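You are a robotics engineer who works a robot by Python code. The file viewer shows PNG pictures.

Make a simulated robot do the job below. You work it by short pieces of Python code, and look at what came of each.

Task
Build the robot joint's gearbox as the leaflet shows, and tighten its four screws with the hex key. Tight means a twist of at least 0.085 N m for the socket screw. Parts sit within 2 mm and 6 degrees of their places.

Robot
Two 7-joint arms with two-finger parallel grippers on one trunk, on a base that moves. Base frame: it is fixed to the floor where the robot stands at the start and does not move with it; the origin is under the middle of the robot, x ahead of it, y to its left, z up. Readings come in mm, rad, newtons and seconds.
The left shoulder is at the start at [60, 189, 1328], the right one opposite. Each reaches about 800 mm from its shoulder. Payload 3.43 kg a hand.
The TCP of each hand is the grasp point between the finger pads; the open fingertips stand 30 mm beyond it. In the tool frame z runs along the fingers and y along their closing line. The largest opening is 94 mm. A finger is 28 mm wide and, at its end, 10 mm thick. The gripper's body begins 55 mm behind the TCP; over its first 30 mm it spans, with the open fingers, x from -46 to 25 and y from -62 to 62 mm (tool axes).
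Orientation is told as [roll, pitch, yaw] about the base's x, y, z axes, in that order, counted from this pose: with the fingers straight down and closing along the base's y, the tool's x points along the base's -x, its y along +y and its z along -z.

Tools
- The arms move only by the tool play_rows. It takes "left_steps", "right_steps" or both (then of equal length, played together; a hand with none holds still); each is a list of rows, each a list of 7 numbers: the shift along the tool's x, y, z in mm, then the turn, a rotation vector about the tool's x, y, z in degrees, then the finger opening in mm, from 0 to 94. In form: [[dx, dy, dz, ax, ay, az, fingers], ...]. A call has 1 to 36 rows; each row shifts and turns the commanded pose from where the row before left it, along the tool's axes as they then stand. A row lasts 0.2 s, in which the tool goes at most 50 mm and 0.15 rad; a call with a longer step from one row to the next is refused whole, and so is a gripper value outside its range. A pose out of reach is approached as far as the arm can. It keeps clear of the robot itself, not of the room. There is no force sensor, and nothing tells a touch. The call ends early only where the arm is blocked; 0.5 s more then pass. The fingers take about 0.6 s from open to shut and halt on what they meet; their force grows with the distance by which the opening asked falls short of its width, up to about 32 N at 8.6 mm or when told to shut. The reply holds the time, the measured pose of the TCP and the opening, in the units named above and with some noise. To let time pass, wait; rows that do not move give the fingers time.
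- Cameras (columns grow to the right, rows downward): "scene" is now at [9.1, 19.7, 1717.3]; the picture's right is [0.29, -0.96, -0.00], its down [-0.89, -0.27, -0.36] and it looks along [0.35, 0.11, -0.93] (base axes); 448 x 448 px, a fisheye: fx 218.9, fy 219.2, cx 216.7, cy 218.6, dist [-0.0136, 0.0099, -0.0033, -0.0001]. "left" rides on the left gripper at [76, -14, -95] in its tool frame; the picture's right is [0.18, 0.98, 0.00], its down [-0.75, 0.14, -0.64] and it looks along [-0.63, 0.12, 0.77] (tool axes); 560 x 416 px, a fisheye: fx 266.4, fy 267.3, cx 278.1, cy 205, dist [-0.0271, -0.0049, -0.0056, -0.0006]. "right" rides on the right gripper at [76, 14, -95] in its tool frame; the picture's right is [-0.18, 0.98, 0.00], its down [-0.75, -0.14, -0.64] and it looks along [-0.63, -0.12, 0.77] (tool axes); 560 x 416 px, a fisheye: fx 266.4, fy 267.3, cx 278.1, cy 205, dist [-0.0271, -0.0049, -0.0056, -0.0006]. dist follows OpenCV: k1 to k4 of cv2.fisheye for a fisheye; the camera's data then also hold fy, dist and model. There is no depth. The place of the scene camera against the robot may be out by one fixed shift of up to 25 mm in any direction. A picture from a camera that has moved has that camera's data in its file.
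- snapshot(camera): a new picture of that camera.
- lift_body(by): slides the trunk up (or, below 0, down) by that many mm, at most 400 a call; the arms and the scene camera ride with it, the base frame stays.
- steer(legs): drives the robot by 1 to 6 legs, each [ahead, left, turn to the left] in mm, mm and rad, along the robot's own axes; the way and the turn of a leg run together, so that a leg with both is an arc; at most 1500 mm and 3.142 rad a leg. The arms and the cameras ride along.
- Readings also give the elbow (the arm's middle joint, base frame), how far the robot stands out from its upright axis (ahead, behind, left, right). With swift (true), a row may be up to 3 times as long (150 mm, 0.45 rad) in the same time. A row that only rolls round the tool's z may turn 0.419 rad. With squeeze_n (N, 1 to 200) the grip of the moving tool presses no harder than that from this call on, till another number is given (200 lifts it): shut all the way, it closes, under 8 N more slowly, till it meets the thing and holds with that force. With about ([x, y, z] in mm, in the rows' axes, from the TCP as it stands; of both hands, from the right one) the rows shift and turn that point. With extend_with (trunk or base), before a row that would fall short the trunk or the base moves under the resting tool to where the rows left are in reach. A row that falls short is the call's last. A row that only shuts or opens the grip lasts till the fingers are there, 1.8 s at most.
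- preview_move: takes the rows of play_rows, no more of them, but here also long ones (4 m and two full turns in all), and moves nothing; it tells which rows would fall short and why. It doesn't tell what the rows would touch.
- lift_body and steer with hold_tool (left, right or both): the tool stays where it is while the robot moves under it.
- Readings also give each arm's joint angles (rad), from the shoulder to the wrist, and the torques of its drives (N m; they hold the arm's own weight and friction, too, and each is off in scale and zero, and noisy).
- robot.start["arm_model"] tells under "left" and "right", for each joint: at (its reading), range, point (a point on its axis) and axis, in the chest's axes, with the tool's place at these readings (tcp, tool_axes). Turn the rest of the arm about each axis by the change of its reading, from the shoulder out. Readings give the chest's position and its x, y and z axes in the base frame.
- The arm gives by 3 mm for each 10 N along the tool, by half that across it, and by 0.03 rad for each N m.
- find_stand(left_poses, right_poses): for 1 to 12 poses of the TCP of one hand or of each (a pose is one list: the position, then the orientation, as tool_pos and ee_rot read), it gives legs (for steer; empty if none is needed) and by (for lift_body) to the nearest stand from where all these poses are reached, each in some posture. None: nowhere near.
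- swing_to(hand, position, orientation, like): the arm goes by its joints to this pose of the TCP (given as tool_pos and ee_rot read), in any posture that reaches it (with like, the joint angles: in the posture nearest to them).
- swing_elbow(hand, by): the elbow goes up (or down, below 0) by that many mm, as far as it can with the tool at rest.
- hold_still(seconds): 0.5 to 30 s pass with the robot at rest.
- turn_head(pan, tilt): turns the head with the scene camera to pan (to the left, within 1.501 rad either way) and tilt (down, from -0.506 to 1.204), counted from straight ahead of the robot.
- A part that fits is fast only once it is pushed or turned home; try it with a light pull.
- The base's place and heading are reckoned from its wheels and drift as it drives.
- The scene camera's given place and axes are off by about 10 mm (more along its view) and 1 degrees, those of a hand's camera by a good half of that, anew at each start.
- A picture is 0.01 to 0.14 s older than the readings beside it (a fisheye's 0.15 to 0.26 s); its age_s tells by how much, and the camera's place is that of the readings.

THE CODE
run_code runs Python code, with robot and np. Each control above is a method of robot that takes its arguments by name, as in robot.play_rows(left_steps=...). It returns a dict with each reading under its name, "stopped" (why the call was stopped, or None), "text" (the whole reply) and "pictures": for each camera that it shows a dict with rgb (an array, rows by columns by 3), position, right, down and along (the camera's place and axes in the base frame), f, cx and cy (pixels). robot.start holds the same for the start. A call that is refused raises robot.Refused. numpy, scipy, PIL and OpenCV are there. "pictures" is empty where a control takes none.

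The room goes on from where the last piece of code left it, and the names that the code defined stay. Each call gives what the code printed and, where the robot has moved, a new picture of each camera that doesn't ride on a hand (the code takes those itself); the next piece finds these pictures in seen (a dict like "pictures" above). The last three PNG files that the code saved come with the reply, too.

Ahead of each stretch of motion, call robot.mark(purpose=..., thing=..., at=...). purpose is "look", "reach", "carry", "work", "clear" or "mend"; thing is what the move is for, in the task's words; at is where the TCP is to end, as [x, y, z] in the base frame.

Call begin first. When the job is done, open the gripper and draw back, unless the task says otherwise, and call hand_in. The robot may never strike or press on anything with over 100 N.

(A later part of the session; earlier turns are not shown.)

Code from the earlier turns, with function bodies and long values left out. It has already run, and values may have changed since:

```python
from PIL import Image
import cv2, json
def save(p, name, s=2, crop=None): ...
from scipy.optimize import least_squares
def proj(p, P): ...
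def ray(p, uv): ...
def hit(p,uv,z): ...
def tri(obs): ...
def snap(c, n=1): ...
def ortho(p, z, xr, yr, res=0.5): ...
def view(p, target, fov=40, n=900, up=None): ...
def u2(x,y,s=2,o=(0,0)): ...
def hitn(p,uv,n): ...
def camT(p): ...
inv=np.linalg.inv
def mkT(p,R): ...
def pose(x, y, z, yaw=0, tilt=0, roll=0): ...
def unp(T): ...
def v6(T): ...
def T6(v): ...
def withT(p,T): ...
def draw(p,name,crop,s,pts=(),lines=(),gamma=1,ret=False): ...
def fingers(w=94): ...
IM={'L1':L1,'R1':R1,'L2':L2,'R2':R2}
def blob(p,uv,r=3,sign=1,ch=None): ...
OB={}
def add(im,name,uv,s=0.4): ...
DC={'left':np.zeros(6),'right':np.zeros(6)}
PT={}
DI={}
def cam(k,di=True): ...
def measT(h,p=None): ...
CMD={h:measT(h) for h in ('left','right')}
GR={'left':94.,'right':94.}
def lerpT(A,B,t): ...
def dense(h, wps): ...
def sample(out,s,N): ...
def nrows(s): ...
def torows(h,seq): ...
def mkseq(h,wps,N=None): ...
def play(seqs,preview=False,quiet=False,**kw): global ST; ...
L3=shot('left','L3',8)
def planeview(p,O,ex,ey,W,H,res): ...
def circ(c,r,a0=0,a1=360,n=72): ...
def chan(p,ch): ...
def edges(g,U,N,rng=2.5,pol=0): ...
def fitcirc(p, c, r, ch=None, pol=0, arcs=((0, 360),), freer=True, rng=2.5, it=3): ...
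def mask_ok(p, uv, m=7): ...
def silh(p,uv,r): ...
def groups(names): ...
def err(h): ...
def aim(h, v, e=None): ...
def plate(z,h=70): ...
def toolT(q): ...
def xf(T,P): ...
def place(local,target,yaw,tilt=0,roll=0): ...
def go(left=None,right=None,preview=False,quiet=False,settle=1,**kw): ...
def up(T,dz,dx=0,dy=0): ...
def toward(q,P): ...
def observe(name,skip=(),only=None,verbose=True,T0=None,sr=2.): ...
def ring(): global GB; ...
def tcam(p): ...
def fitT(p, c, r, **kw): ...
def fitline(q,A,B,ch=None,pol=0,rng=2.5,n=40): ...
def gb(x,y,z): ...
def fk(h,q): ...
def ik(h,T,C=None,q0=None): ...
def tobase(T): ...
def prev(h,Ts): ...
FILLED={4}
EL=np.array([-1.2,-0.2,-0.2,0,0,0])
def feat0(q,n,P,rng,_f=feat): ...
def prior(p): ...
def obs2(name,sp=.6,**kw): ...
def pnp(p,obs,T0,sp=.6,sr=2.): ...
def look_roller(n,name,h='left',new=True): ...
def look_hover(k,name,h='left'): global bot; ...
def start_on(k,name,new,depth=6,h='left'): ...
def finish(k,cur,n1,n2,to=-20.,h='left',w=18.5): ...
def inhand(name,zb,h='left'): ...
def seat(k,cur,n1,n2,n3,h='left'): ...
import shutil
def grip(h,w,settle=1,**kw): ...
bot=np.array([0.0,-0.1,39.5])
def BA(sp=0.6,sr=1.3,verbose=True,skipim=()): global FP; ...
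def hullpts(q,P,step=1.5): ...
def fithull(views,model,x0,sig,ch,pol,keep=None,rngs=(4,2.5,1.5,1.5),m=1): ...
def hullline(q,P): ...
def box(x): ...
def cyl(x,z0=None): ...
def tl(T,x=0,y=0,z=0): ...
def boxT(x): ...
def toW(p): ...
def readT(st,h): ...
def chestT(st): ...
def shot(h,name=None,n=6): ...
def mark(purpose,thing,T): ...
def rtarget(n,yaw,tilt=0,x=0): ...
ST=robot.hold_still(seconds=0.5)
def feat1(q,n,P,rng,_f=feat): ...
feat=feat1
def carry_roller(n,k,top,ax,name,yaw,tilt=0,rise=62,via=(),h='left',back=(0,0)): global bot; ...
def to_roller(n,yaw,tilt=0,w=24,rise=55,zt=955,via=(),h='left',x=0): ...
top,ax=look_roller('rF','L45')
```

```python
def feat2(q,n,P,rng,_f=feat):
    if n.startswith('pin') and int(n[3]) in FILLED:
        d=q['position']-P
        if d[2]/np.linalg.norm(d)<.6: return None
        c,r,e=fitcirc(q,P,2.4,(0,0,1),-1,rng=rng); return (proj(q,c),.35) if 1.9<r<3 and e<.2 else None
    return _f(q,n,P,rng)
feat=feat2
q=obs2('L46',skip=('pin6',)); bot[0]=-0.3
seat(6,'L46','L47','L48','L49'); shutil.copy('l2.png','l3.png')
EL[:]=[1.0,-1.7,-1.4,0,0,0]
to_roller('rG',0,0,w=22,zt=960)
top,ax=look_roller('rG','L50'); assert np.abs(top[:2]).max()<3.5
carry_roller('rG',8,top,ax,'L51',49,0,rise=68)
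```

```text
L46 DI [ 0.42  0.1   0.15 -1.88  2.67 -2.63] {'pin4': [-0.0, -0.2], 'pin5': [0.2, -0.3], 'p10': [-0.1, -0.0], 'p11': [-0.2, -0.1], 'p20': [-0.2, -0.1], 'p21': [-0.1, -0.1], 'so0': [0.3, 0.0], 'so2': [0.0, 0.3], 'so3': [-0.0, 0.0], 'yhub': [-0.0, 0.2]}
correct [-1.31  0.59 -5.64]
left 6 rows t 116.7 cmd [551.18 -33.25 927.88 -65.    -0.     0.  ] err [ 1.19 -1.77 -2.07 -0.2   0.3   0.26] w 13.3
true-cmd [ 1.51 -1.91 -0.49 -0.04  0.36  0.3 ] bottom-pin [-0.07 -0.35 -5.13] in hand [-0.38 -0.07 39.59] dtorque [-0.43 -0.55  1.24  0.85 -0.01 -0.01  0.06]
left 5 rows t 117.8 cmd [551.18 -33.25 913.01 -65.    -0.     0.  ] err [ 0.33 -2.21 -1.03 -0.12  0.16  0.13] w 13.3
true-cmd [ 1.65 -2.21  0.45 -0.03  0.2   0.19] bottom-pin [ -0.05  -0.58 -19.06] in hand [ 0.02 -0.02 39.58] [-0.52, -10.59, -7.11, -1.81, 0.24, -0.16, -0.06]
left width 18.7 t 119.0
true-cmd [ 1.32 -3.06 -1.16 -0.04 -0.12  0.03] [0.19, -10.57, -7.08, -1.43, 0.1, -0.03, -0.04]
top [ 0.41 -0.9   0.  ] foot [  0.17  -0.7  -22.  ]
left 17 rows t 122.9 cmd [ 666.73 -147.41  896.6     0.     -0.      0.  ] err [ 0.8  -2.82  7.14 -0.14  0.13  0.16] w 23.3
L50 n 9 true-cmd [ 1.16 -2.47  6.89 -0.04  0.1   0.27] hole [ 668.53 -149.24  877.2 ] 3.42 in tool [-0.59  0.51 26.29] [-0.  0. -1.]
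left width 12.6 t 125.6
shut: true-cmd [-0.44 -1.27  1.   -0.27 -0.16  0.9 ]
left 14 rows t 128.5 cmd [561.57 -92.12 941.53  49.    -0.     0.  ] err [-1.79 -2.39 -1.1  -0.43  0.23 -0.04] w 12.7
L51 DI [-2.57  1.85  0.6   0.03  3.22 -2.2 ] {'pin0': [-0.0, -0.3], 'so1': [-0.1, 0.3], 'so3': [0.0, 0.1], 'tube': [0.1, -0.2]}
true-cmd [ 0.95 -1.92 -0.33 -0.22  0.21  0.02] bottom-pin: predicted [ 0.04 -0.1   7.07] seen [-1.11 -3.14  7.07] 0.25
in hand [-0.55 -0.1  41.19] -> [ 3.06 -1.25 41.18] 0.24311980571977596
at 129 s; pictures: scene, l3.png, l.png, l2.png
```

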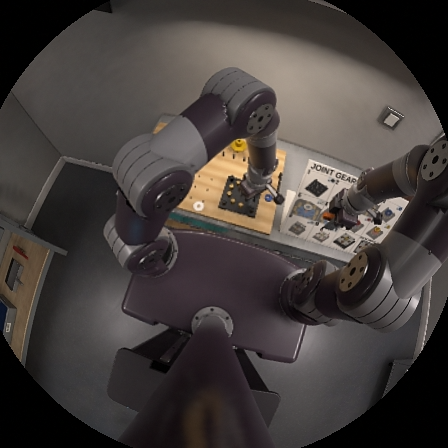

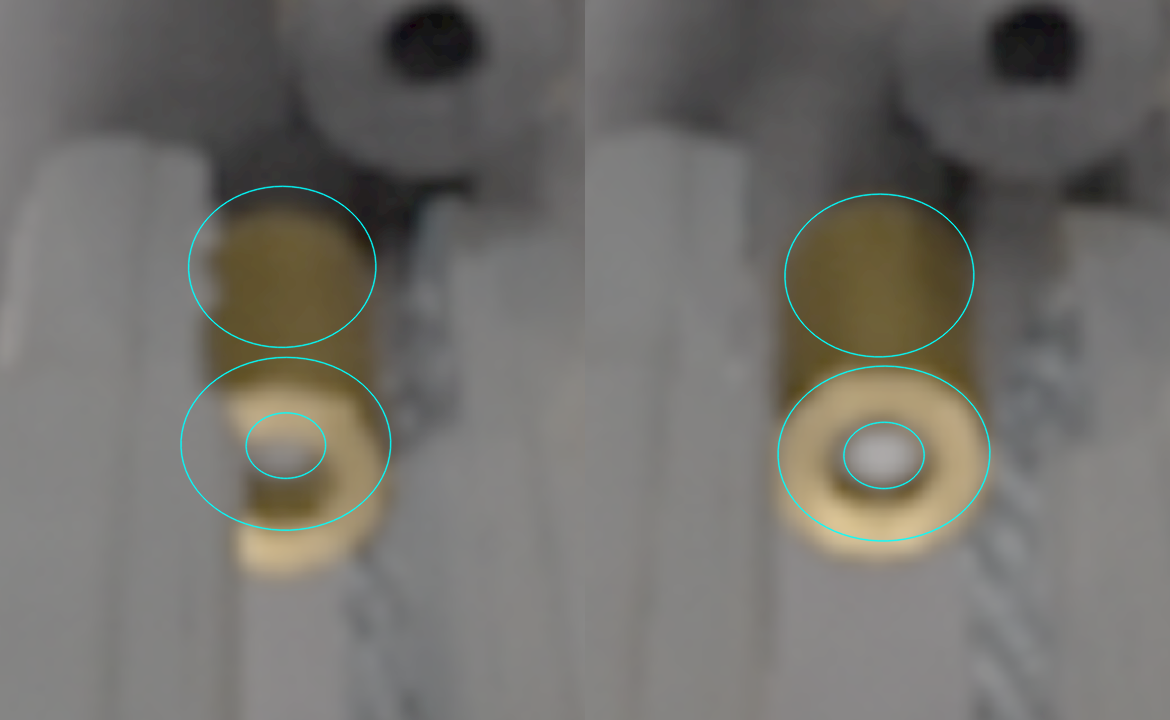

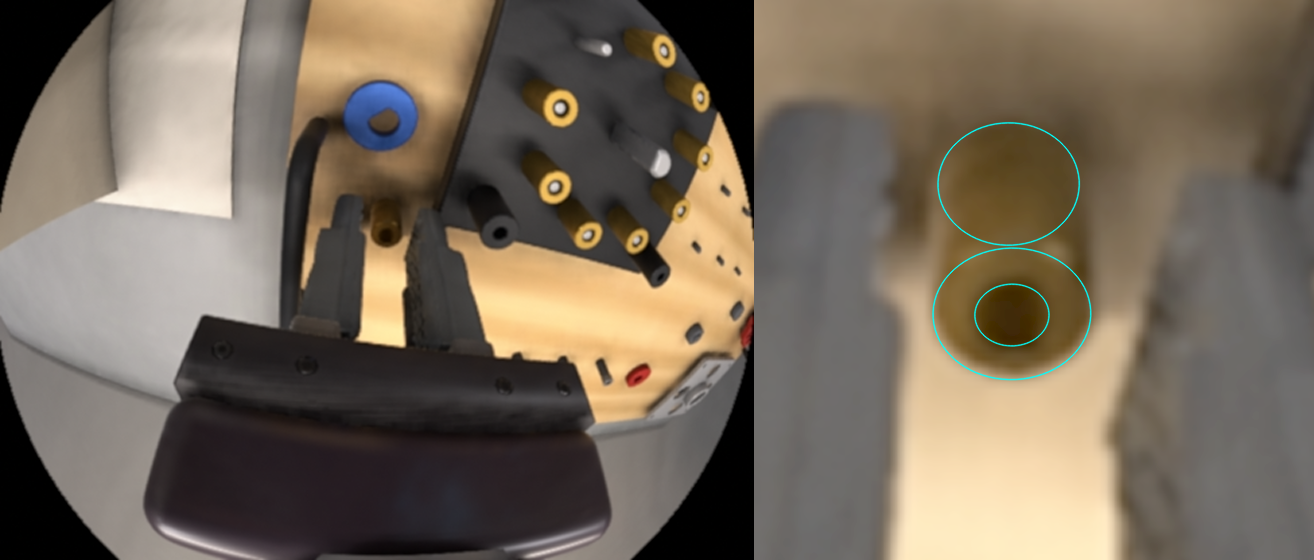

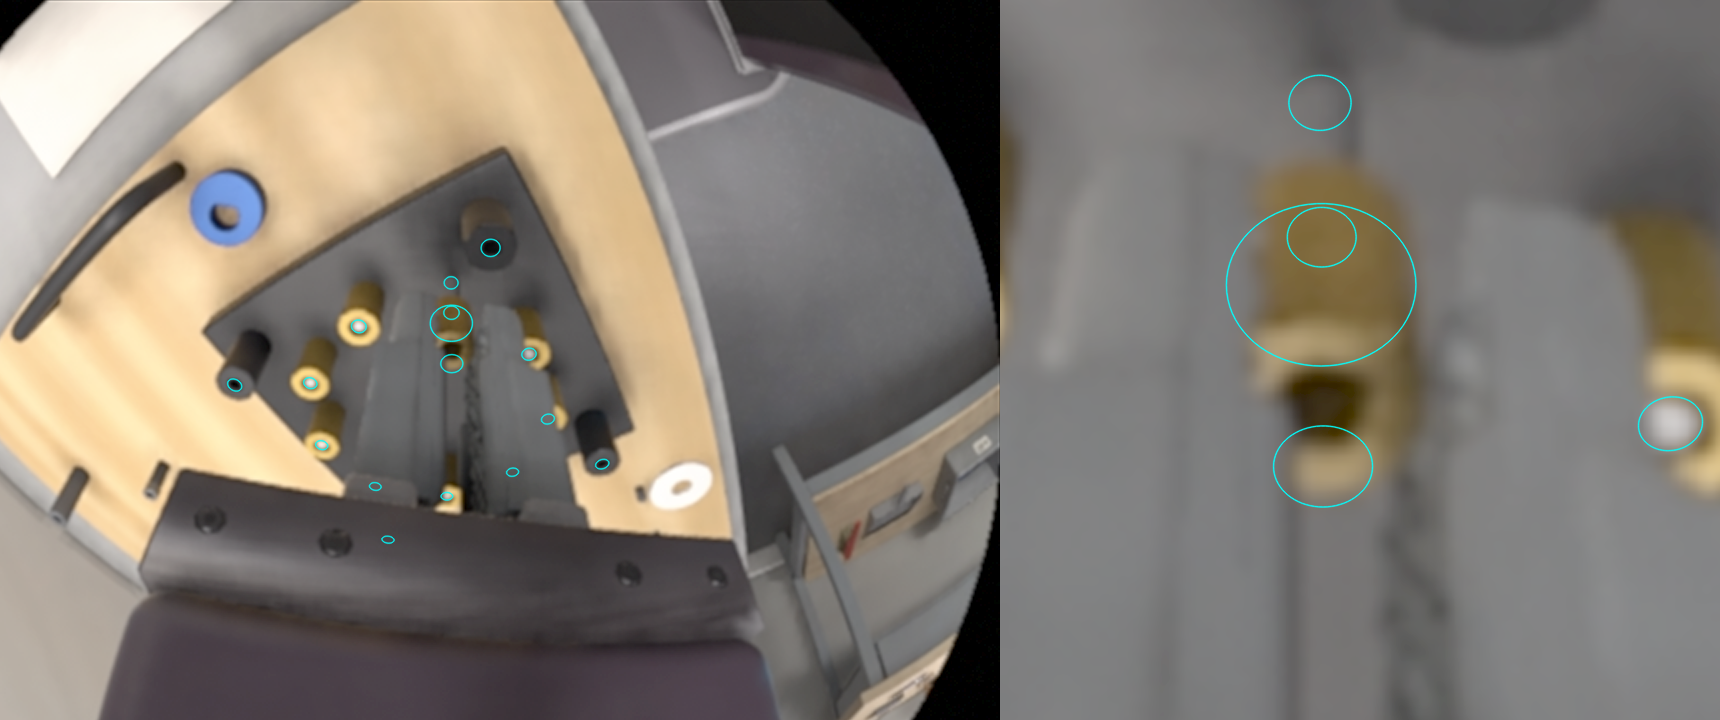

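```python
ims=[draw(tcam(IM[k]),'',(255,135,315,205),7,lines=[circ([0,-.1,48.3],6.65),circ([0,-.1,26.3],6.65),circ([0,-.1,26.3],3.1)],gamma=.55,ret=True) for k in ('L50','L51g','L51','L46')]
Image.fromarray(np.hstack(ims)).save('l2.png')
for k in ('L50','L51g','L51'): print(k,IM[k]['st']['left_joint torques'],unp(readT(IM[k]['st'],'left'))-unp(IM[k]['cmd']),unp(measT('left',IM[k]))-unp(IM[k]['cmd']),[n for i,n in OB if i==k])
R9=shot('right','R9',10); q=withT(R9,prior(R9))
Image.fromarray(np.hstack([view(q,(563,-93,900),25,700,up=(0,0,1)),cv2.resize(IM['L51g']['rgb'],(942,700))])).save('v.png')
```

```text
L50 [0.67, -7.34, -3.4, -0.98, 0.07, -0.82, 0.06] [ 1.51 -3.19  8.    0.01  0.06  0.29] [ 0.8  -2.82  7.14 -0.14  0.13  0.16] ['pin0', 'pin1', 'pin2', 'pin3', 'pin8', 'p20', 'p21', 'so1', 'so2']
L51g [-4.68, -8.37, -5.6, -3.14, 1.62, -2.18, 0.19] [ 0.42 -0.5   6.3  -0.39 -0.29  1.26] [ 1.44  2.02  6.75 -0.58 -0.14  1.08] ['pin2', 'so2']
L51 [0.44, -10.88, -8.1, -2.64, 0.1, -0.02, -0.02] [-1.19 -2.58 -0.83 -0.12  0.29  0.06] [-1.79 -2.39 -1.1  -0.43  0.23 -0.04] ['pin0', 'so1', 'so3', 'tube']
at 129 s; pictures: l2.png, v.png
```

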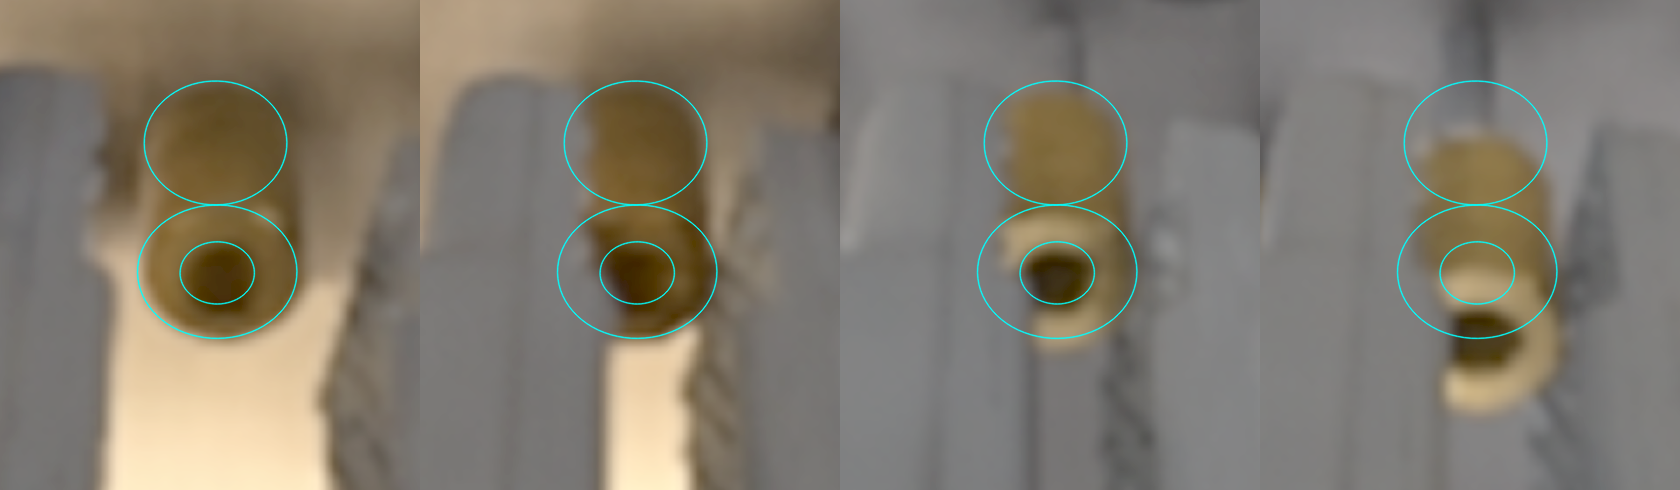

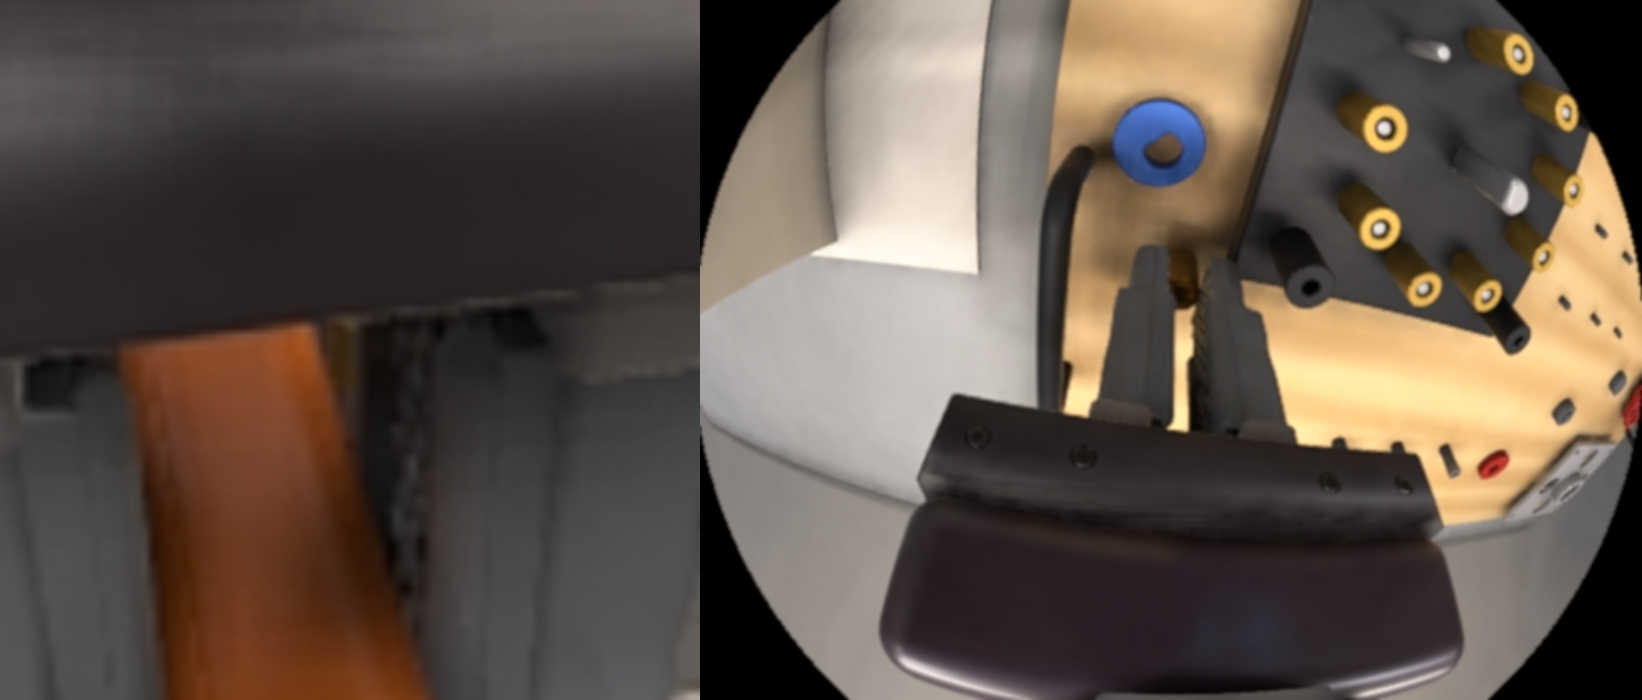

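```python
for k in [k for k in OB if k[0]=='L51g']: del OB[k]
q=cam('L51')
for n in ('so0','so1','so3','pin0','pin1','pin2','pin7'):
    P=PT[n]; c,r,e=fitcirc(q,P,2.8,None,1) if n[0]=='s' else fitcirc(q,P,2.4,(0,0,1),-1); print(n,c-P,round(r,2),round(e,2))
    if n!='pin7': add('L51',n,proj(q,c),.3 if n[0]=='s' else .4)
obs={n:OB[(i,n)] for i,n in OB if i=='L51'}
T,res=pnp(IM['L51'],obs,prior(IM['L51'])); print({n:e.round(1) for n,e in res.items()})
DI['L51']=v6(inv(IM['L51']['T']@T6(DC['left']))@T); Tt=toolT(cam('L51')); print(unp(Tt)-unp(CMD['left']))
bot=np.array([-.5,-.1,47.8]); print(inhand('L51',47.8),fitT(IM['L51'],[-.5,0,25.8],3.1,ch=(.5,.5,0),pol=1)); print(xf(Tt,bot)-PT['pin8'])
```

```text
so0 [-0.31  0.02  0.  ] 2.6 0.28
so1 [-0.27 -0.16  0.  ] 2.35 0.13
so3 [-0.01 -0.05  0.  ] 2.24 0.23
pin0 [0.1  0.18 0.  ] 1.93 0.09
pin1 [0.14 0.12 0.  ] 1.81 0.04
pin2 [-0.13 -0.01  0.  ] 1.82 0.08
pin7 [-0.28  0.19  0.  ] 1.78 0.15
{'pin0': array([ 0.1, -0.3]), 'so1': array([-0.1,  0.3]), 'so3': array([0.2, 0.1]), 'tube': array([-0. , -0.1]), 'so0': array([-0.2,  0.1]), 'pin1': array([ 0.1, -0.2]), 'pin2': array([-0.1,  0.1])}
[ 1.12 -1.86 -0.52 -0.21  0.22  0.03]
(array([-0.27, -0.37, 47.8 ]), 0.20740069168858502) (array([-0.43, -0.09, 25.8 ]), np.float64(3.1605405490000833), 0.37033547122574073)
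[ 0.19 -0.05  0.28]
at 129 s; pictures: none, as the robot has not moved
```

```python
go(left=[(up(CMD['left'],-6.5,-.1,0),None,3)],settle=1)
p=shot('left','L52',6); q=obs2('L52',skip=('pin8',),verbose=False); Tt=toolT(q); b=inhand('L52',47.8)[0]
print(unp(Tt)-unp(CMD['left']),xf(Tt,bot)-PT['pin8'],b,ST['left_joint torques'])
assert (unp(Tt)-unp(CMD['left']))[2]<1.5 and abs(b[0]+.3)<1
finish(8,'L52','L53','L54')
```

```text
left 5 rows t 129.6 cmd [561.47 -92.12 935.03  49.    -0.     0.  ] err [-1.11 -2.48 -1.35 -0.36  0.12 -0.08] w 12.7
[ 0.93 -1.43 -0.29 -0.31  0.22  0.01] [-0.08  0.37 -5.99] [-0.33 -0.05 47.8 ] [0.06, -11.38, -7.44, -2.12, 0.03, -0.12, 0.04]
left 5 rows t 130.7 cmd [561.47 -92.12 921.02  49.    -0.     0.  ] err [-0.5  -2.46 -0.64 -0.45  0.33  0.02] w 12.7
true-cmd [ 1.2  -1.54  0.54 -0.34  0.31 -0.04] bottom-pin [  0.27   0.29 -19.17] in hand [-0.31 -0.09 47.8 ] [-1.58, -11.41, -7.11, -1.91, 0.27, -0.35, 0.03]
left width 18.6 t 131.5
true-cmd [-0.13 -3.41 -0.81 -0.24  0.11 -0.39] [0.42, -11.61, -7.53, -1.98, 0.15, -0.09, -0.07]
top [0.42 1.2  0.  ] foot [  0.55   0.33 -22.  ]
at 132 s; pictures: scene, l2.png
```

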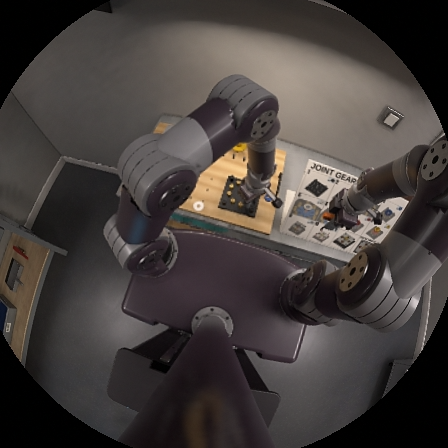

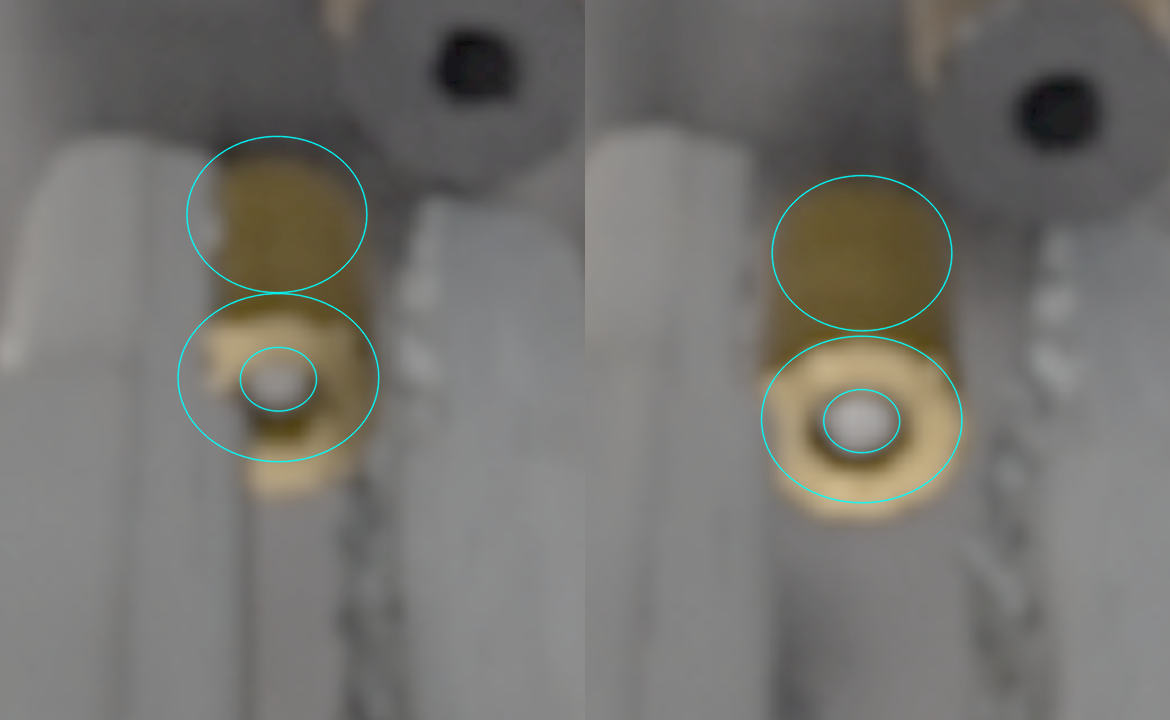

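```python
def oview(q,c,half=22,res=.08,lines=(),gamma=.8):
    im=ortho(q,c[2],(c[0]-half,c[0]+half),(c[1]-half,c[1]+half),res); im=np.ascontiguousarray((255*(im/255.)**gamma).astype(np.uint8))
    for l in lines:
        l=np.array(l); u=np.stack([(c[1]+half-l[:,1])/res,(c[0]+half-l[:,0])/res],-1); cv2.polylines(im,[np.round(u*16).astype(np.int32)],False,(0,255,255),1,cv2.LINE_AA,4)
    return im
def fitc2(views,c,r,ch,pol,arcf=None,rng=3):
    # horizontal circle from several views: centre, height and radius
    x=np.r_[c,r].astype(float)
    for it in range(4):
        D=[]
        for q in views:
            a=np.radians(np.arange(0,360,4.)); 
            if arcf is not None:
                rel=(np.degrees(a)-toward(q,x[:3]))%360; a=a[(rel>=arcf[0])&(rel<=arcf[1])] if arcf[0]<arcf[1] else a[(rel>=arcf[0])|(rel<=arcf[1])]
            E=np.stack([np.cos(a),np.sin(a),0*a],-1); Tg=np.stack([-np.sin(a),np.cos(a),0*a],-1)
            U=proj(q,x[:3]+x[3]*E); t=proj(q,x[:3]+x[3]*E+.01*Tg)-U; N=np.stack([t[:,1],-t[:,0]],-1); N/=np.linalg.norm(N,axis=1)[:,None]; N*=np.sign(((proj(q,x[:3]+(x[3]+.01)*E)-U)*N).sum(1))[:,None]
            s,w=edges(chan(q,ch),U,N,rng if it==0 else 1.5,pol); ok=np.array([mask_ok(q,u,2) for u in U]); w=np.clip(w/(np.percentile(w,70)+1e-9),0,1)*ok; D.append((q,E,U+s[:,None]*N,N,w))
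        x0=x.copy(); s=least_squares(lambda x:np.concatenate([((proj(q,x[:3]+x[3]*E)-Q)*N).sum(1)*w for q,E,Q,N,w in D]+[(x-x0)*.05]),x,loss='soft_l1',f_scale=.25); x=s.x
    return x,round(float(np.sqrt(np.mean(s.fun**2))),2)
vs=[cam(k) for k in ('L45','L50','L51','L21','L26','R2','R4','L16')]
BC,e=fitc2(vs,[620,-161.5,862],15,(-1,0,1),-1,(70,290)); print('blue cam',BC,e)
ims=[oview(cam(k),BC[:3],lines=[circ(BC[:3],BC[3])]) for k in ('L50','L45','L51')]
SH,e=fitc2([cam(k) for k in ('L6','L11','L16','L20','L21','L26','L45')],[GB[0],GB[1],905.6],5,None,-1); print('shaft',SH,e)
ims2=[oview(cam(k),np.r_[GB[:2],SH[2]],11,.04,lines=[circ(np.r_[GB[:2],SH[2]],5)]) for k in ('L11','L16','L21')]
Image.fromarray(np.vstack([np.hstack(ims),np.hstack(ims2)])).save('v.png')
print('leaflet low-left',tri([(cam('L6'),u2(110,207)),(cam('L9'),u2(79,232)),(cam('L36'),u2(85,192,2,(60,0))),(cam('R2'),u2(466,158))]))
print('roller top',fitc2([cam(k) for k in ('L20','L21','L26','L45','L50','R4','R7')],PT['pin3'],6.6,(1,0,-1),-1,(80,280)),fitc2([cam(k) for k in ('L20','L21','L26','L45','L50','R4','R7')],PT['pin2'],6.6,(1,0,-1),-1,(80,280)))
def tubeline(t,z): return np.linspace([632,t,z],[722,t,z],10)
ims=[draw(cam(k),'',c,4,lines=[tubeline(-187,887),np.linspace([624,-187,855],[624,-187,880],5),np.linspace([505,-226,838],[655,-226,1100],30)],ret=True) for k,c in (('L45',(20,40,220,260)),('L50',(100,40,300,260)))]
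Image.fromarray(np.hstack(ims)).save('v2.png')
```

```text
blue cam [ 620.93 -161.34  864.16   14.83] 0.18
shaft [592.85 -57.95 906.11   4.62] 0.36
leaflet low-left (array([ 505.83, -232.55,  840.25]), [array([ 0.9, -0.8]), array([-0.6, -0.6]), array([-0.1,  0.8]), array([-0.3,  0.5])])
roller top (array([632.51, -35.6 , 894.04,   6.96]), 0.14) (array([637.59, -66.63, 893.93,   6.97]), 0.16)
at 132 s; pictures: v.png, v2.png
```

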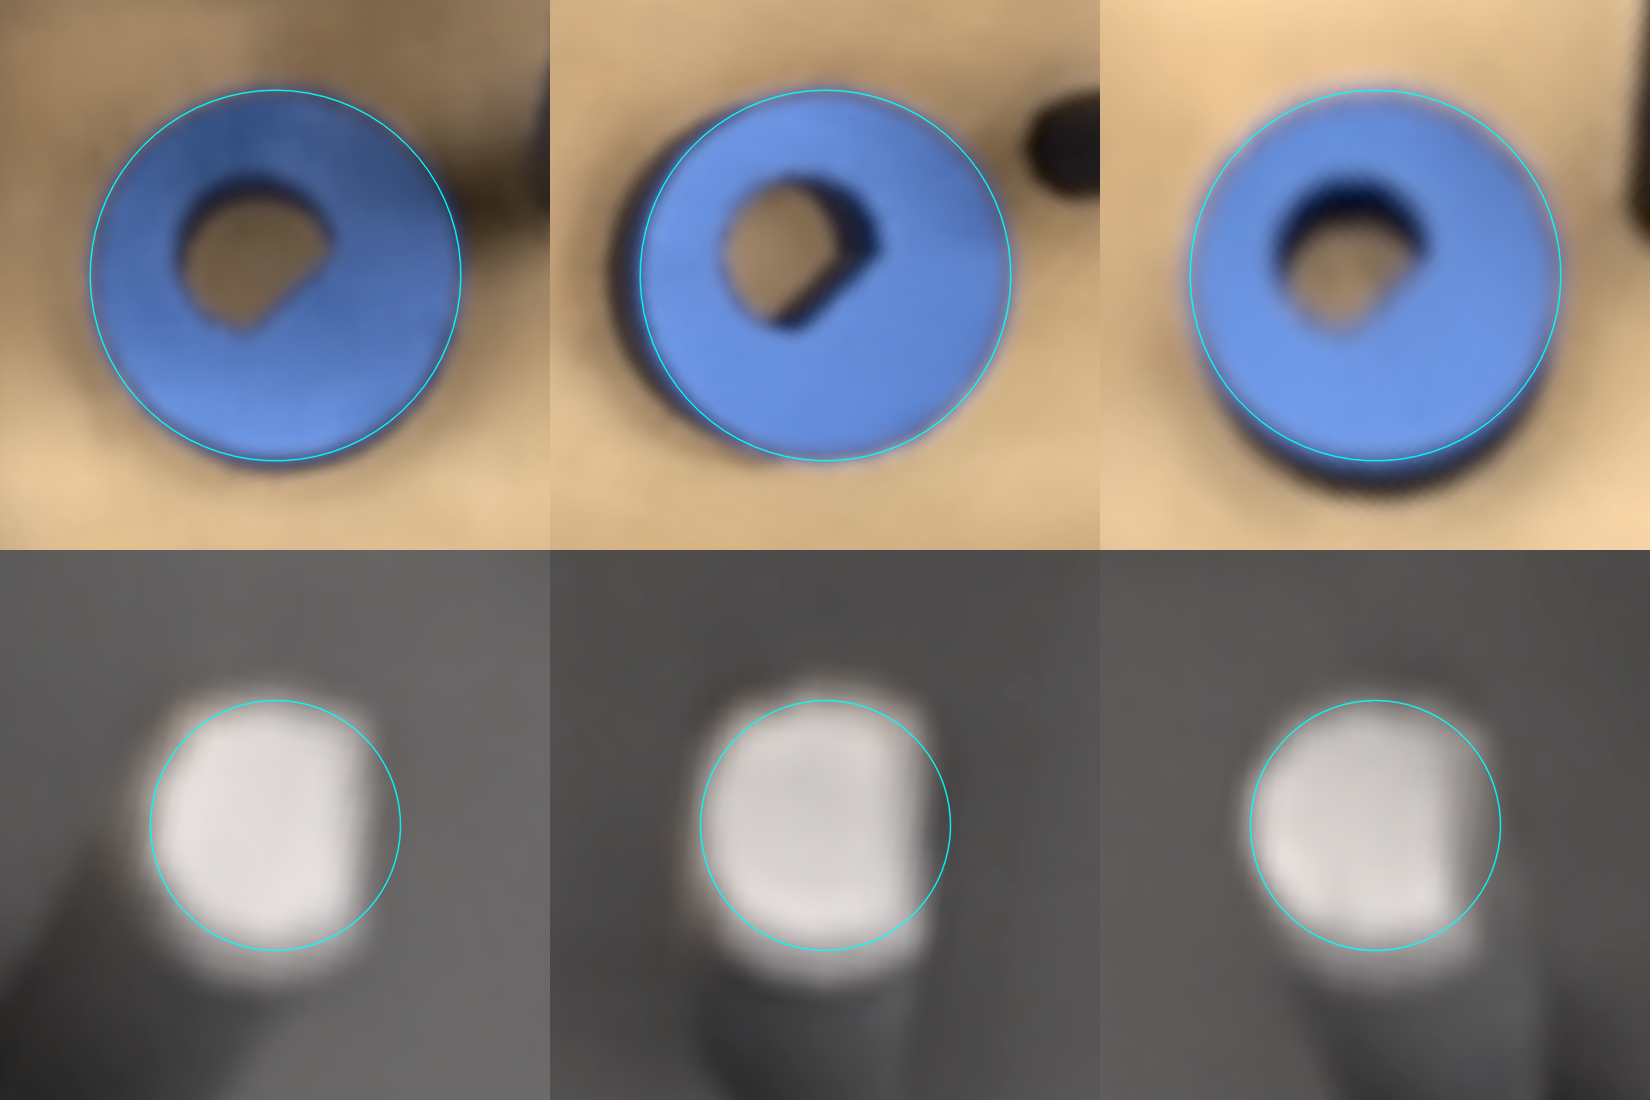

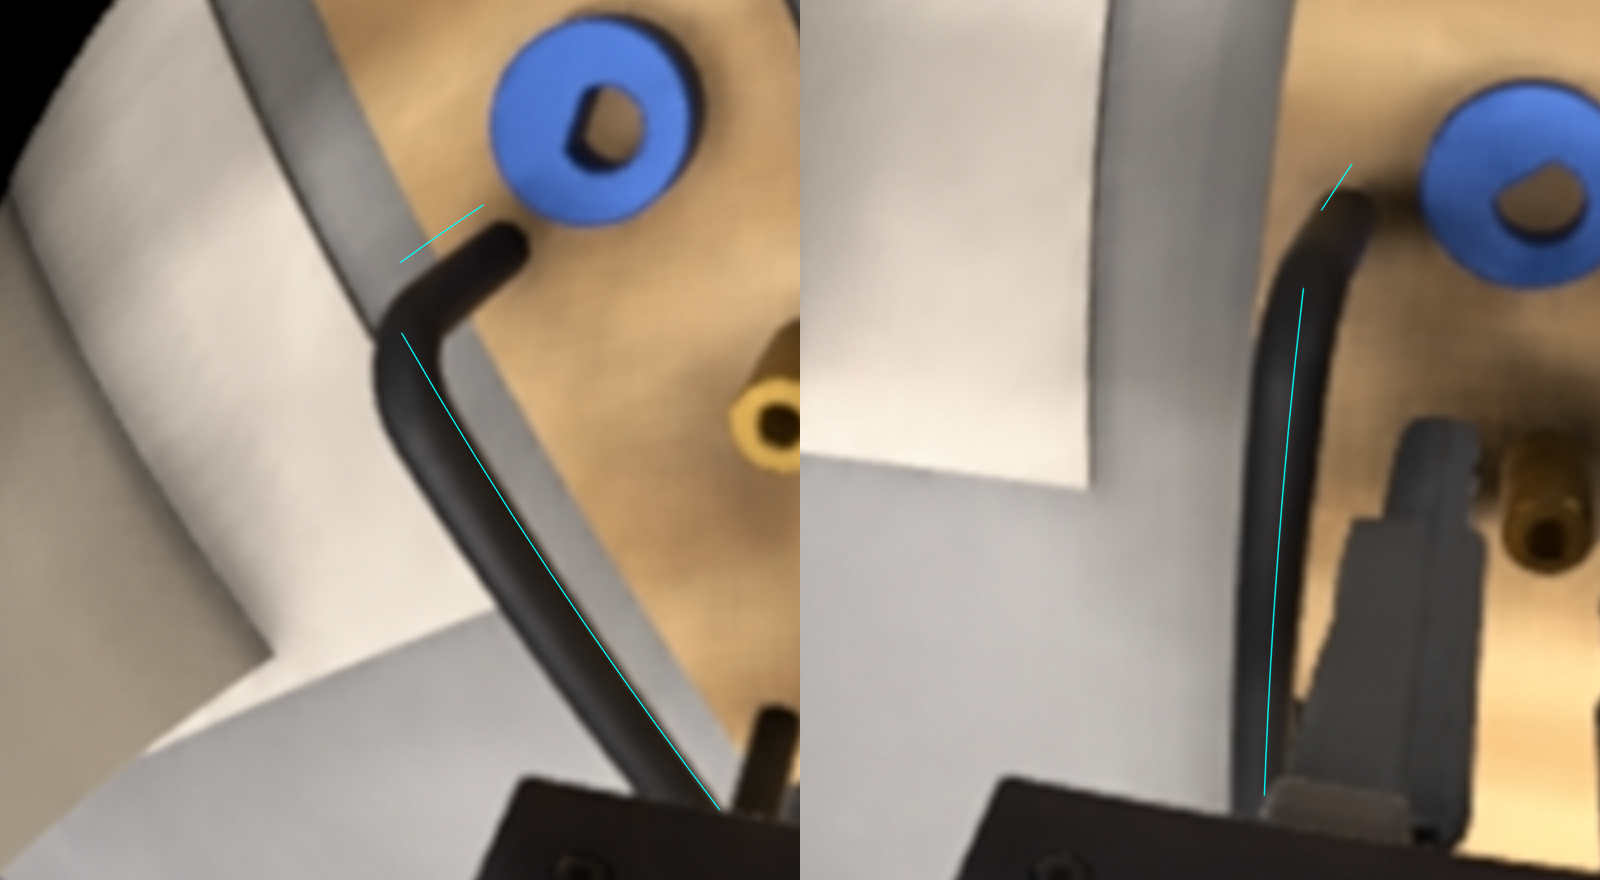

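```python
def fitcont(views,model,x0,sig,ch,pol,keep=None,rngs=(3,1.5,1.5,1.2),m=2):
    # model(x) -> points on an edge, and directions out of the material
    x=np.array(x0,float); x0=x.copy(); sig=np.array(sig,float)
    for rng in rngs:
        P,O=model(x); D=[]
        for q in views:
            U=proj(q,P); t=proj(q,P+.01*np.cross([0,0,1.],O))-U; N=np.stack([t[:,1],-t[:,0]],-1); N/=np.linalg.norm(N,axis=1)[:,None]; N*=np.sign(((proj(q,P+.01*O)-U)*N).sum(1))[:,None]
            ok=np.array([mask_ok(q,u,m) for u in U]) if m is not None else np.ones(len(U),bool)
            if keep: ok&=keep(q,P,O,U)
            if ok.sum()<3: continue
            s,w=edges(chan(q,ch),U,N,rng,pol); w=np.clip(w/(np.percentile(w[ok],70)+1e-9),0,1)*ok; D.append((q,U+s[:,None]*N,N,w))
        def f(x):
            P=model(x)[0]; return np.concatenate([((proj(q,P)-Q)*N).sum(1)*w/.5 for q,Q,N,w in D]+[(x-x0)/sig])
        s=least_squares(f,x,loss='soft_l1',f_scale=.6); x=s.x
    return x,round(float(np.sqrt(np.mean(s.fun**2))*.5),2)
def uvec(a): a=np.radians(a); return np.stack([np.cos(a),np.sin(a),0*a],-1)
def dshape(c,phi,r,f,n=40):
    # D outline about c, flat towards phi; returns points and outward directions
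    al=np.degrees(np.arccos(np.clip(f/r,-1,1))); a=np.linspace(phi+al+12,phi+360-al-12,n); s=np.linspace(-.7,.7,16)*np.sqrt(max(r*r-f*f,1))
    return np.r_[c+r*uvec(a),c+f*uvec(phi)+s[:,None]*uvec(phi+90)],np.r_[uvec(a),np.tile(uvec(phi),(16,1))]
def cam_model(x):
    # x: hole centre xyz, flat direction, hole r, flat distance, body offset along the flat direction, body r
    P,O=dshape(x[:3],x[3],x[4],x[5]); a=np.arange(0,360,5.)
    return np.r_[P,x[:3]+x[6]*uvec(x[3])+x[7]*uvec(a)],np.r_[-O,uvec(a)]
vs=[cam(k) for k in ('L45','L50','L51','L21','L26','L16','R2')]
BX,e=fitcont(vs,cam_model,[622.7,-159.5,864,-135,6.3,4.3,2.5,15],[3,3,2,20,1,1,1,1],(0,0,1),-1,keep=lambda q,P,O,U:np.arange(len(P))<56); print(BX,e)
def camfit(vs,x0,sig,ch):
    return fitcont(vs,cam_model,x0,sig,ch,-1)
BX,e=camfit(vs,BX,[3,3,2,20,1,1,1,1],(-.6,0,1)); print('blue',BX,e)
for q in vs: print(camfit([q],BX,[3,3,.01,20,.01,.01,.01,.01],(-.6,0,1))[0][:4],end=' ')
print()
vr=[cam(k) for k in ('L10','L25','L3','L11','L16')]
RC,e=fitc2(vr,[778.8,133.3,864],15,(1,-1.3,0),-1,(70,290)); print('red cam',RC,e)
ims=[oview(cam(k),BC[:3],lines=[cam_model(BX)[0][:40],cam_model(BX)[0][40:56],cam_model(BX)[0][56:]]) for k in ('L50',)]+[oview(cam(k),RC[:3],lines=[circ(RC[:3],RC[3])]) for k in ('L10','L25')]
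Image.fromarray(np.hstack(ims)).save('v.png')
vs2=[cam(k) for k in ('L6','L11','L16','L20','L21','L26','L9','L14')]
SX,e=fitcont(vs2,lambda x:dshape(x[:3],x[3],x[4],x[5]),[GB[0],GB[1],906,-90,5,3],[2,2,2,20,1,1],None,-1); print('shaft',SX,e)
for q in vs2: print(fitcont([q],lambda x:dshape(x[:3],x[3],x[4],x[5]),SX,[2,2,.01,20,.01,.01],None,-1)[0][[0,1,3]],end=' ')
```

```text
[ 622.64 -159.61  863.68 -132.96    6.32    4.41    2.5    15.  ] 0.18
blue [ 622.69 -159.59  863.75 -134.47    6.11    4.27    2.47   14.8 ] 0.26
[ 622.67 -159.59  863.75 -134.97] [ 622.74 -159.61  863.75 -132.96] [ 622.59 -159.47  863.75 -135.88] [ 622.64 -159.42  863.75 -135.4 ] [ 623.02 -160.07  863.75 -132.98] [ 622.62 -159.53  863.75 -132.83] [ 622.58 -159.84  863.75 -135.77] 
red cam [779.58 133.81 863.16  14.87] 0.28
shaft [592.85 -58.2  906.06 -88.68   4.76   3.39] 0.36
[592.76 -58.26 -90.39] [592.83 -58.38 -94.05] [593.   -58.53 -90.07] [592.85 -57.92 -82.69] [592.79 -58.12 -84.15] [592.92 -57.83 -86.43] [592.87 -58.2  -88.04] [592.75 -58.35 -90.02]
at 132 s; pictures: v.png
```

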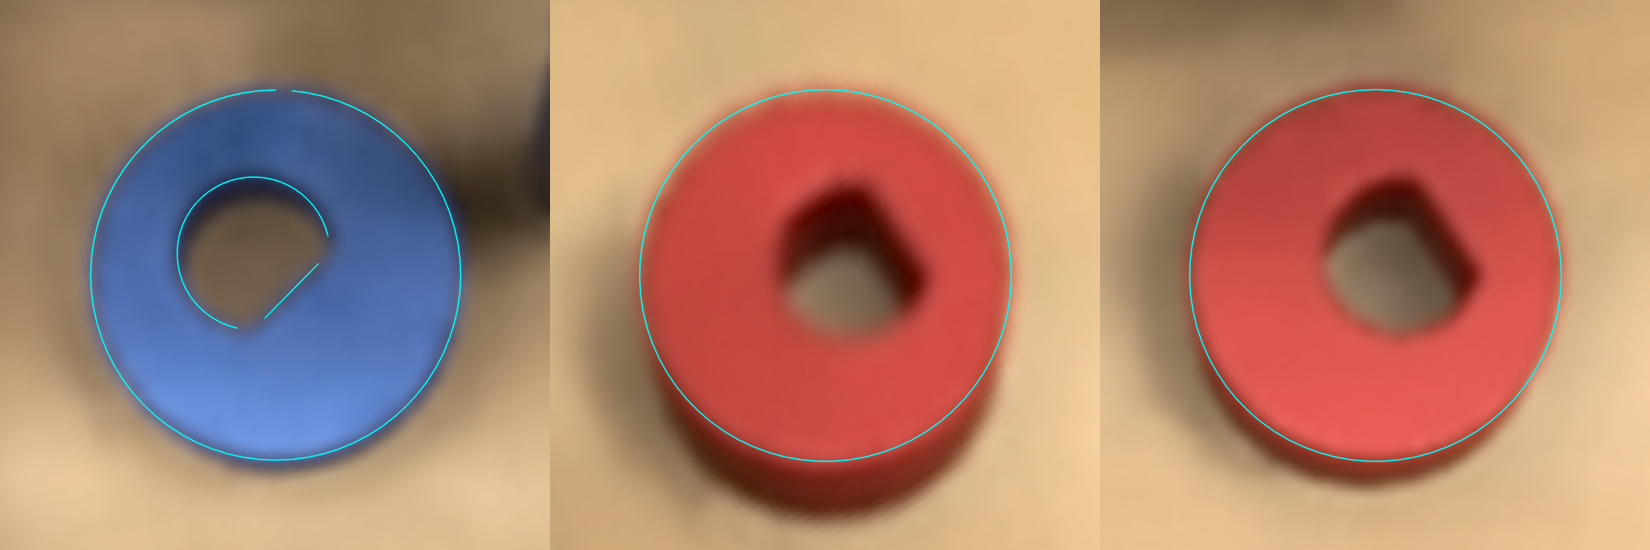

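```python
q=tcam(L3)
for nm,uv in (('outer step',u2(30,590,10,(230,110))),('rim start',u2(350,630,10,(230,110))),('thin at step',u2(110,585,10,(230,110))),('outer top',u2(435,472))):
    d=ray(q,uv); print(nm,[(q['position']+d*(x-q['position'][0])/d[0]).round(1) for x in (14,17,20)])
ZB=856.0; ZP=872.0
EL[:]=[0.8,-2.3,-1.0,0,0,0]
cb=BX[:3]+2.5*uvec(BX[3])
Tg=aim('left',unp(place(np.array([-2.,0,23.8]),cb,-78)),EL); print(unp(Tg))
mark('reach','blue cam',Tg)
B=up(Tg,48)
go(left=[(up(CMD['left'],40),GR['left'],22,15),(up(B,22),38,40,15),(B,38,20)],settle=2)
p=shot('left','L55',8); q=obs2('L55'); print(unp(toolT(q))-unp(CMD['left']))
x,e=camfit([q],BX,[3,3,.01,20,.01,.01,.01,.01],(-.6,0,1)); print(x,e)
Tt=toolT(q); foot=[xf(mkT(np.r_[Tt[:2,3],888],Tt[:3,:3]),[(a,s*19,30),(a,s*29,30),(-a,s*29,30),(-a,s*19,30),(a,s*19,30)]) for s in(-1,1) for a in (14,)]
draw(q,'l.png',(0,0,560,300),3,lines=[cam_model(x)[0][:56],cam_model(x)[0][56:]]+foot)
```

```text
outer step [array([ 14. , -28.7,   1. ]), array([ 17. , -28.3,  -3.5]), array([ 20. , -27.9,  -8. ])]
rim start [array([ 14. , -13.5,   2.1]), array([ 17. , -13.7,  -2.5]), array([ 20. , -13.9,  -7.1])]
thin at step [array([ 14. , -25.1,   2.6]), array([ 17. , -24.8,  -2. ]), array([ 20. , -24.6,  -6.7])]
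outer top [array([ 14. , -27.8, -41.9]), array([ 17. , -27.4, -44.6]), array([ 20. , -27. , -47.3])]
[ 619.72 -157.12  888.55  -78.     -0.      0.  ]
left 22 rows t 136.0 cmd [ 619.72 -157.12  936.55  -78.     -0.      0.  ] err [ 0.54 -4.64 -0.76 -0.38 -0.   -0.16] w 37.5
L55 DI [ 1.81 -1.09 -2.04  1.24  1.53 -0.88] {'pin0': [0.1, -0.0], 'pin1': [0.1, -0.0], 'pin2': [0.0, 0.0], 'pin8': [0.1, -0.2], 'so0': [-0.2, -0.0], 'so1': [0.1, 0.1], 'tube': [-0.2, -0.1]}
[ 1.52 -1.75 -0.04 -0.28 -0.08 -0.14]
[ 622.49 -159.37  863.75 -134.64    6.11    4.27    2.47   14.8 ] 0.14
at 136 s; pictures: scene, l.png
```

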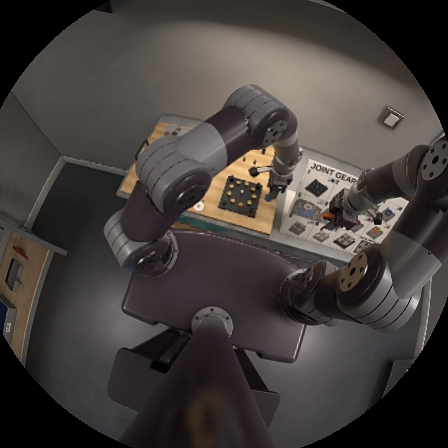

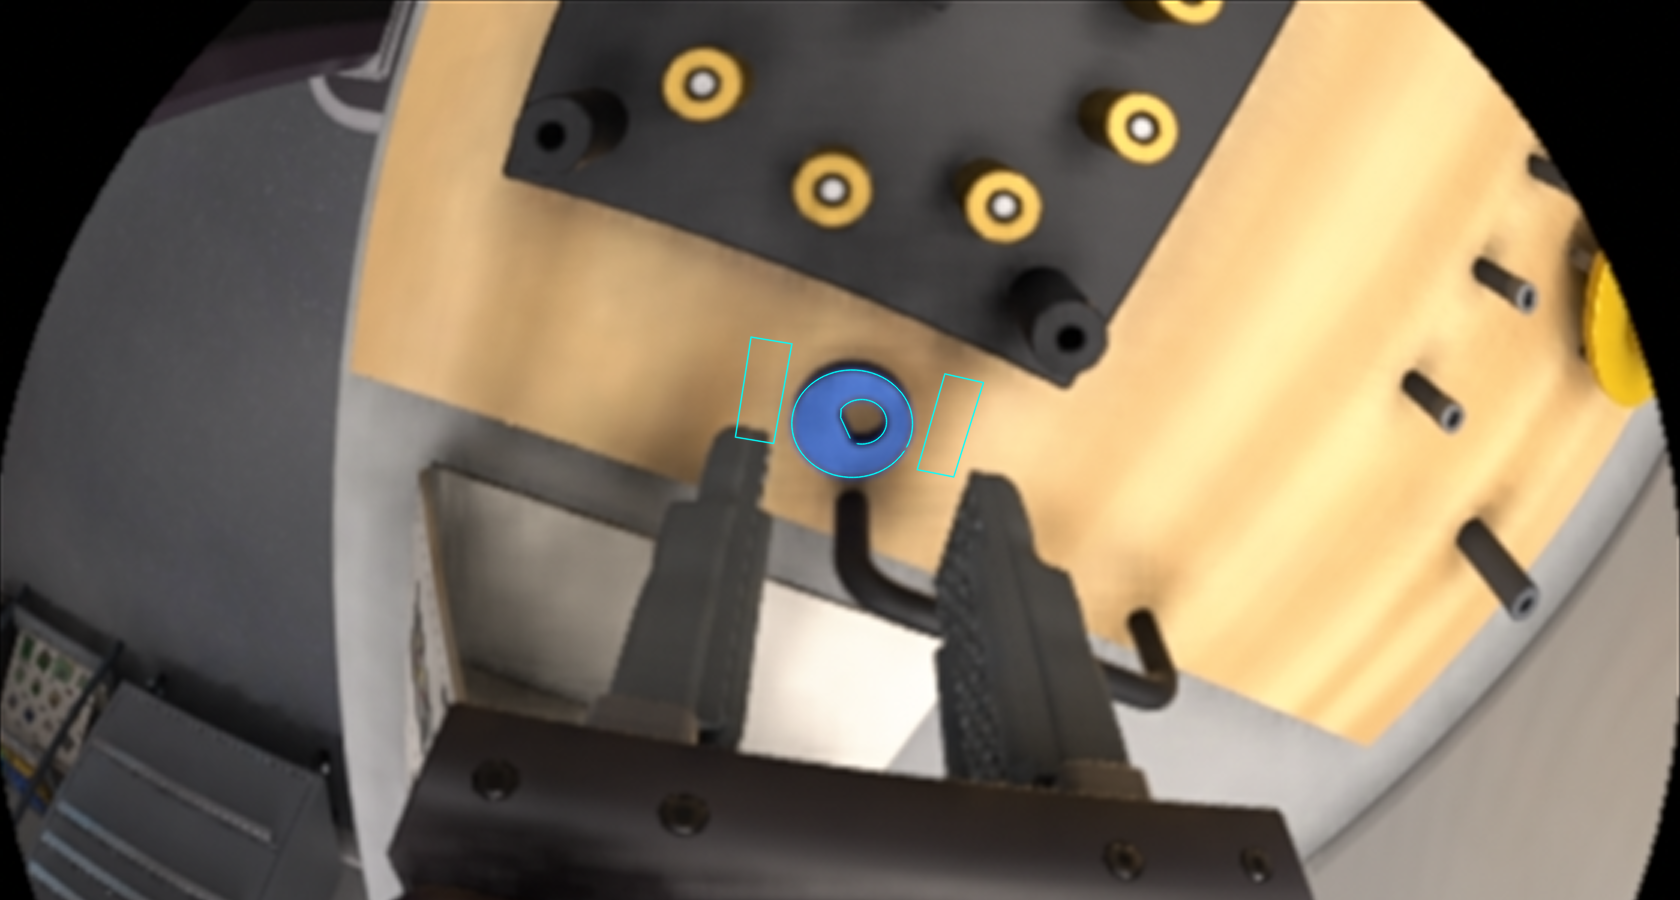

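```python
EL[:3]=(unp(toolT(q))-unp(CMD['left']))[:3]; EL[2]=-.5; EL[3]=-.25
BX[:2]=x[:2]; cb=BX[:3]+2.5*uvec(BX[3])
Tg=aim('left',unp(place(np.array([-2.,0,24.]),cb,-78)),EL)
go(left=[(Tg,37,15)],settle=2)
p=shot('left','L56',6); q=obs2('L56',verbose=False); e=unp(toolT(q))-unp(CMD['left']); print(e,ST['left_joint torques'],xf(inv(toolT(q)),cb))
assert e[2]<1.5
grip('left',0,squeeze_n=15)
p=shot('left','L57',8); q=obs2('L57',verbose=False); print(unp(toolT(q))-unp(CMD['left']),ST['left_joint torques'])
x,e=fitcont([q],cam_model,BX,[3,3,.01,20,.01,.01,.01,.01],(-.6,0,1),-1,m=0); print(x,e)
draw(q,'l.png',(220,110,350,220),8,lines=[cam_model(x)[0][:56],cam_model(x)[0][56:]],gamma=.7)
```

```text
left 7 rows t 137.5 cmd [ 618.8  -157.44  888.25  -77.75   -0.      0.  ] err [ 1.68 -2.8   0.48 -0.49 -0.03 -0.22] w 37.5
[ 2.03 -1.68 -0.12 -0.4  -0.03 -0.16] [0.14, -14.47, -8.65, -2.55, 0.06, -0.11, -0.03] [-1.98 -0.44 24.38]
left width 28.7 t 139.1
[ 1.09 -0.5  -0.23  0.12  0.2  -0.  ] [0.01, -13.92, -9.04, -3.12, 0.03, -0.1, 0.02]
[ 621.83 -158.57  863.75 -136.64    6.12    4.28    2.47   14.8 ] 0.21
at 139 s; pictures: scene, l.png
```

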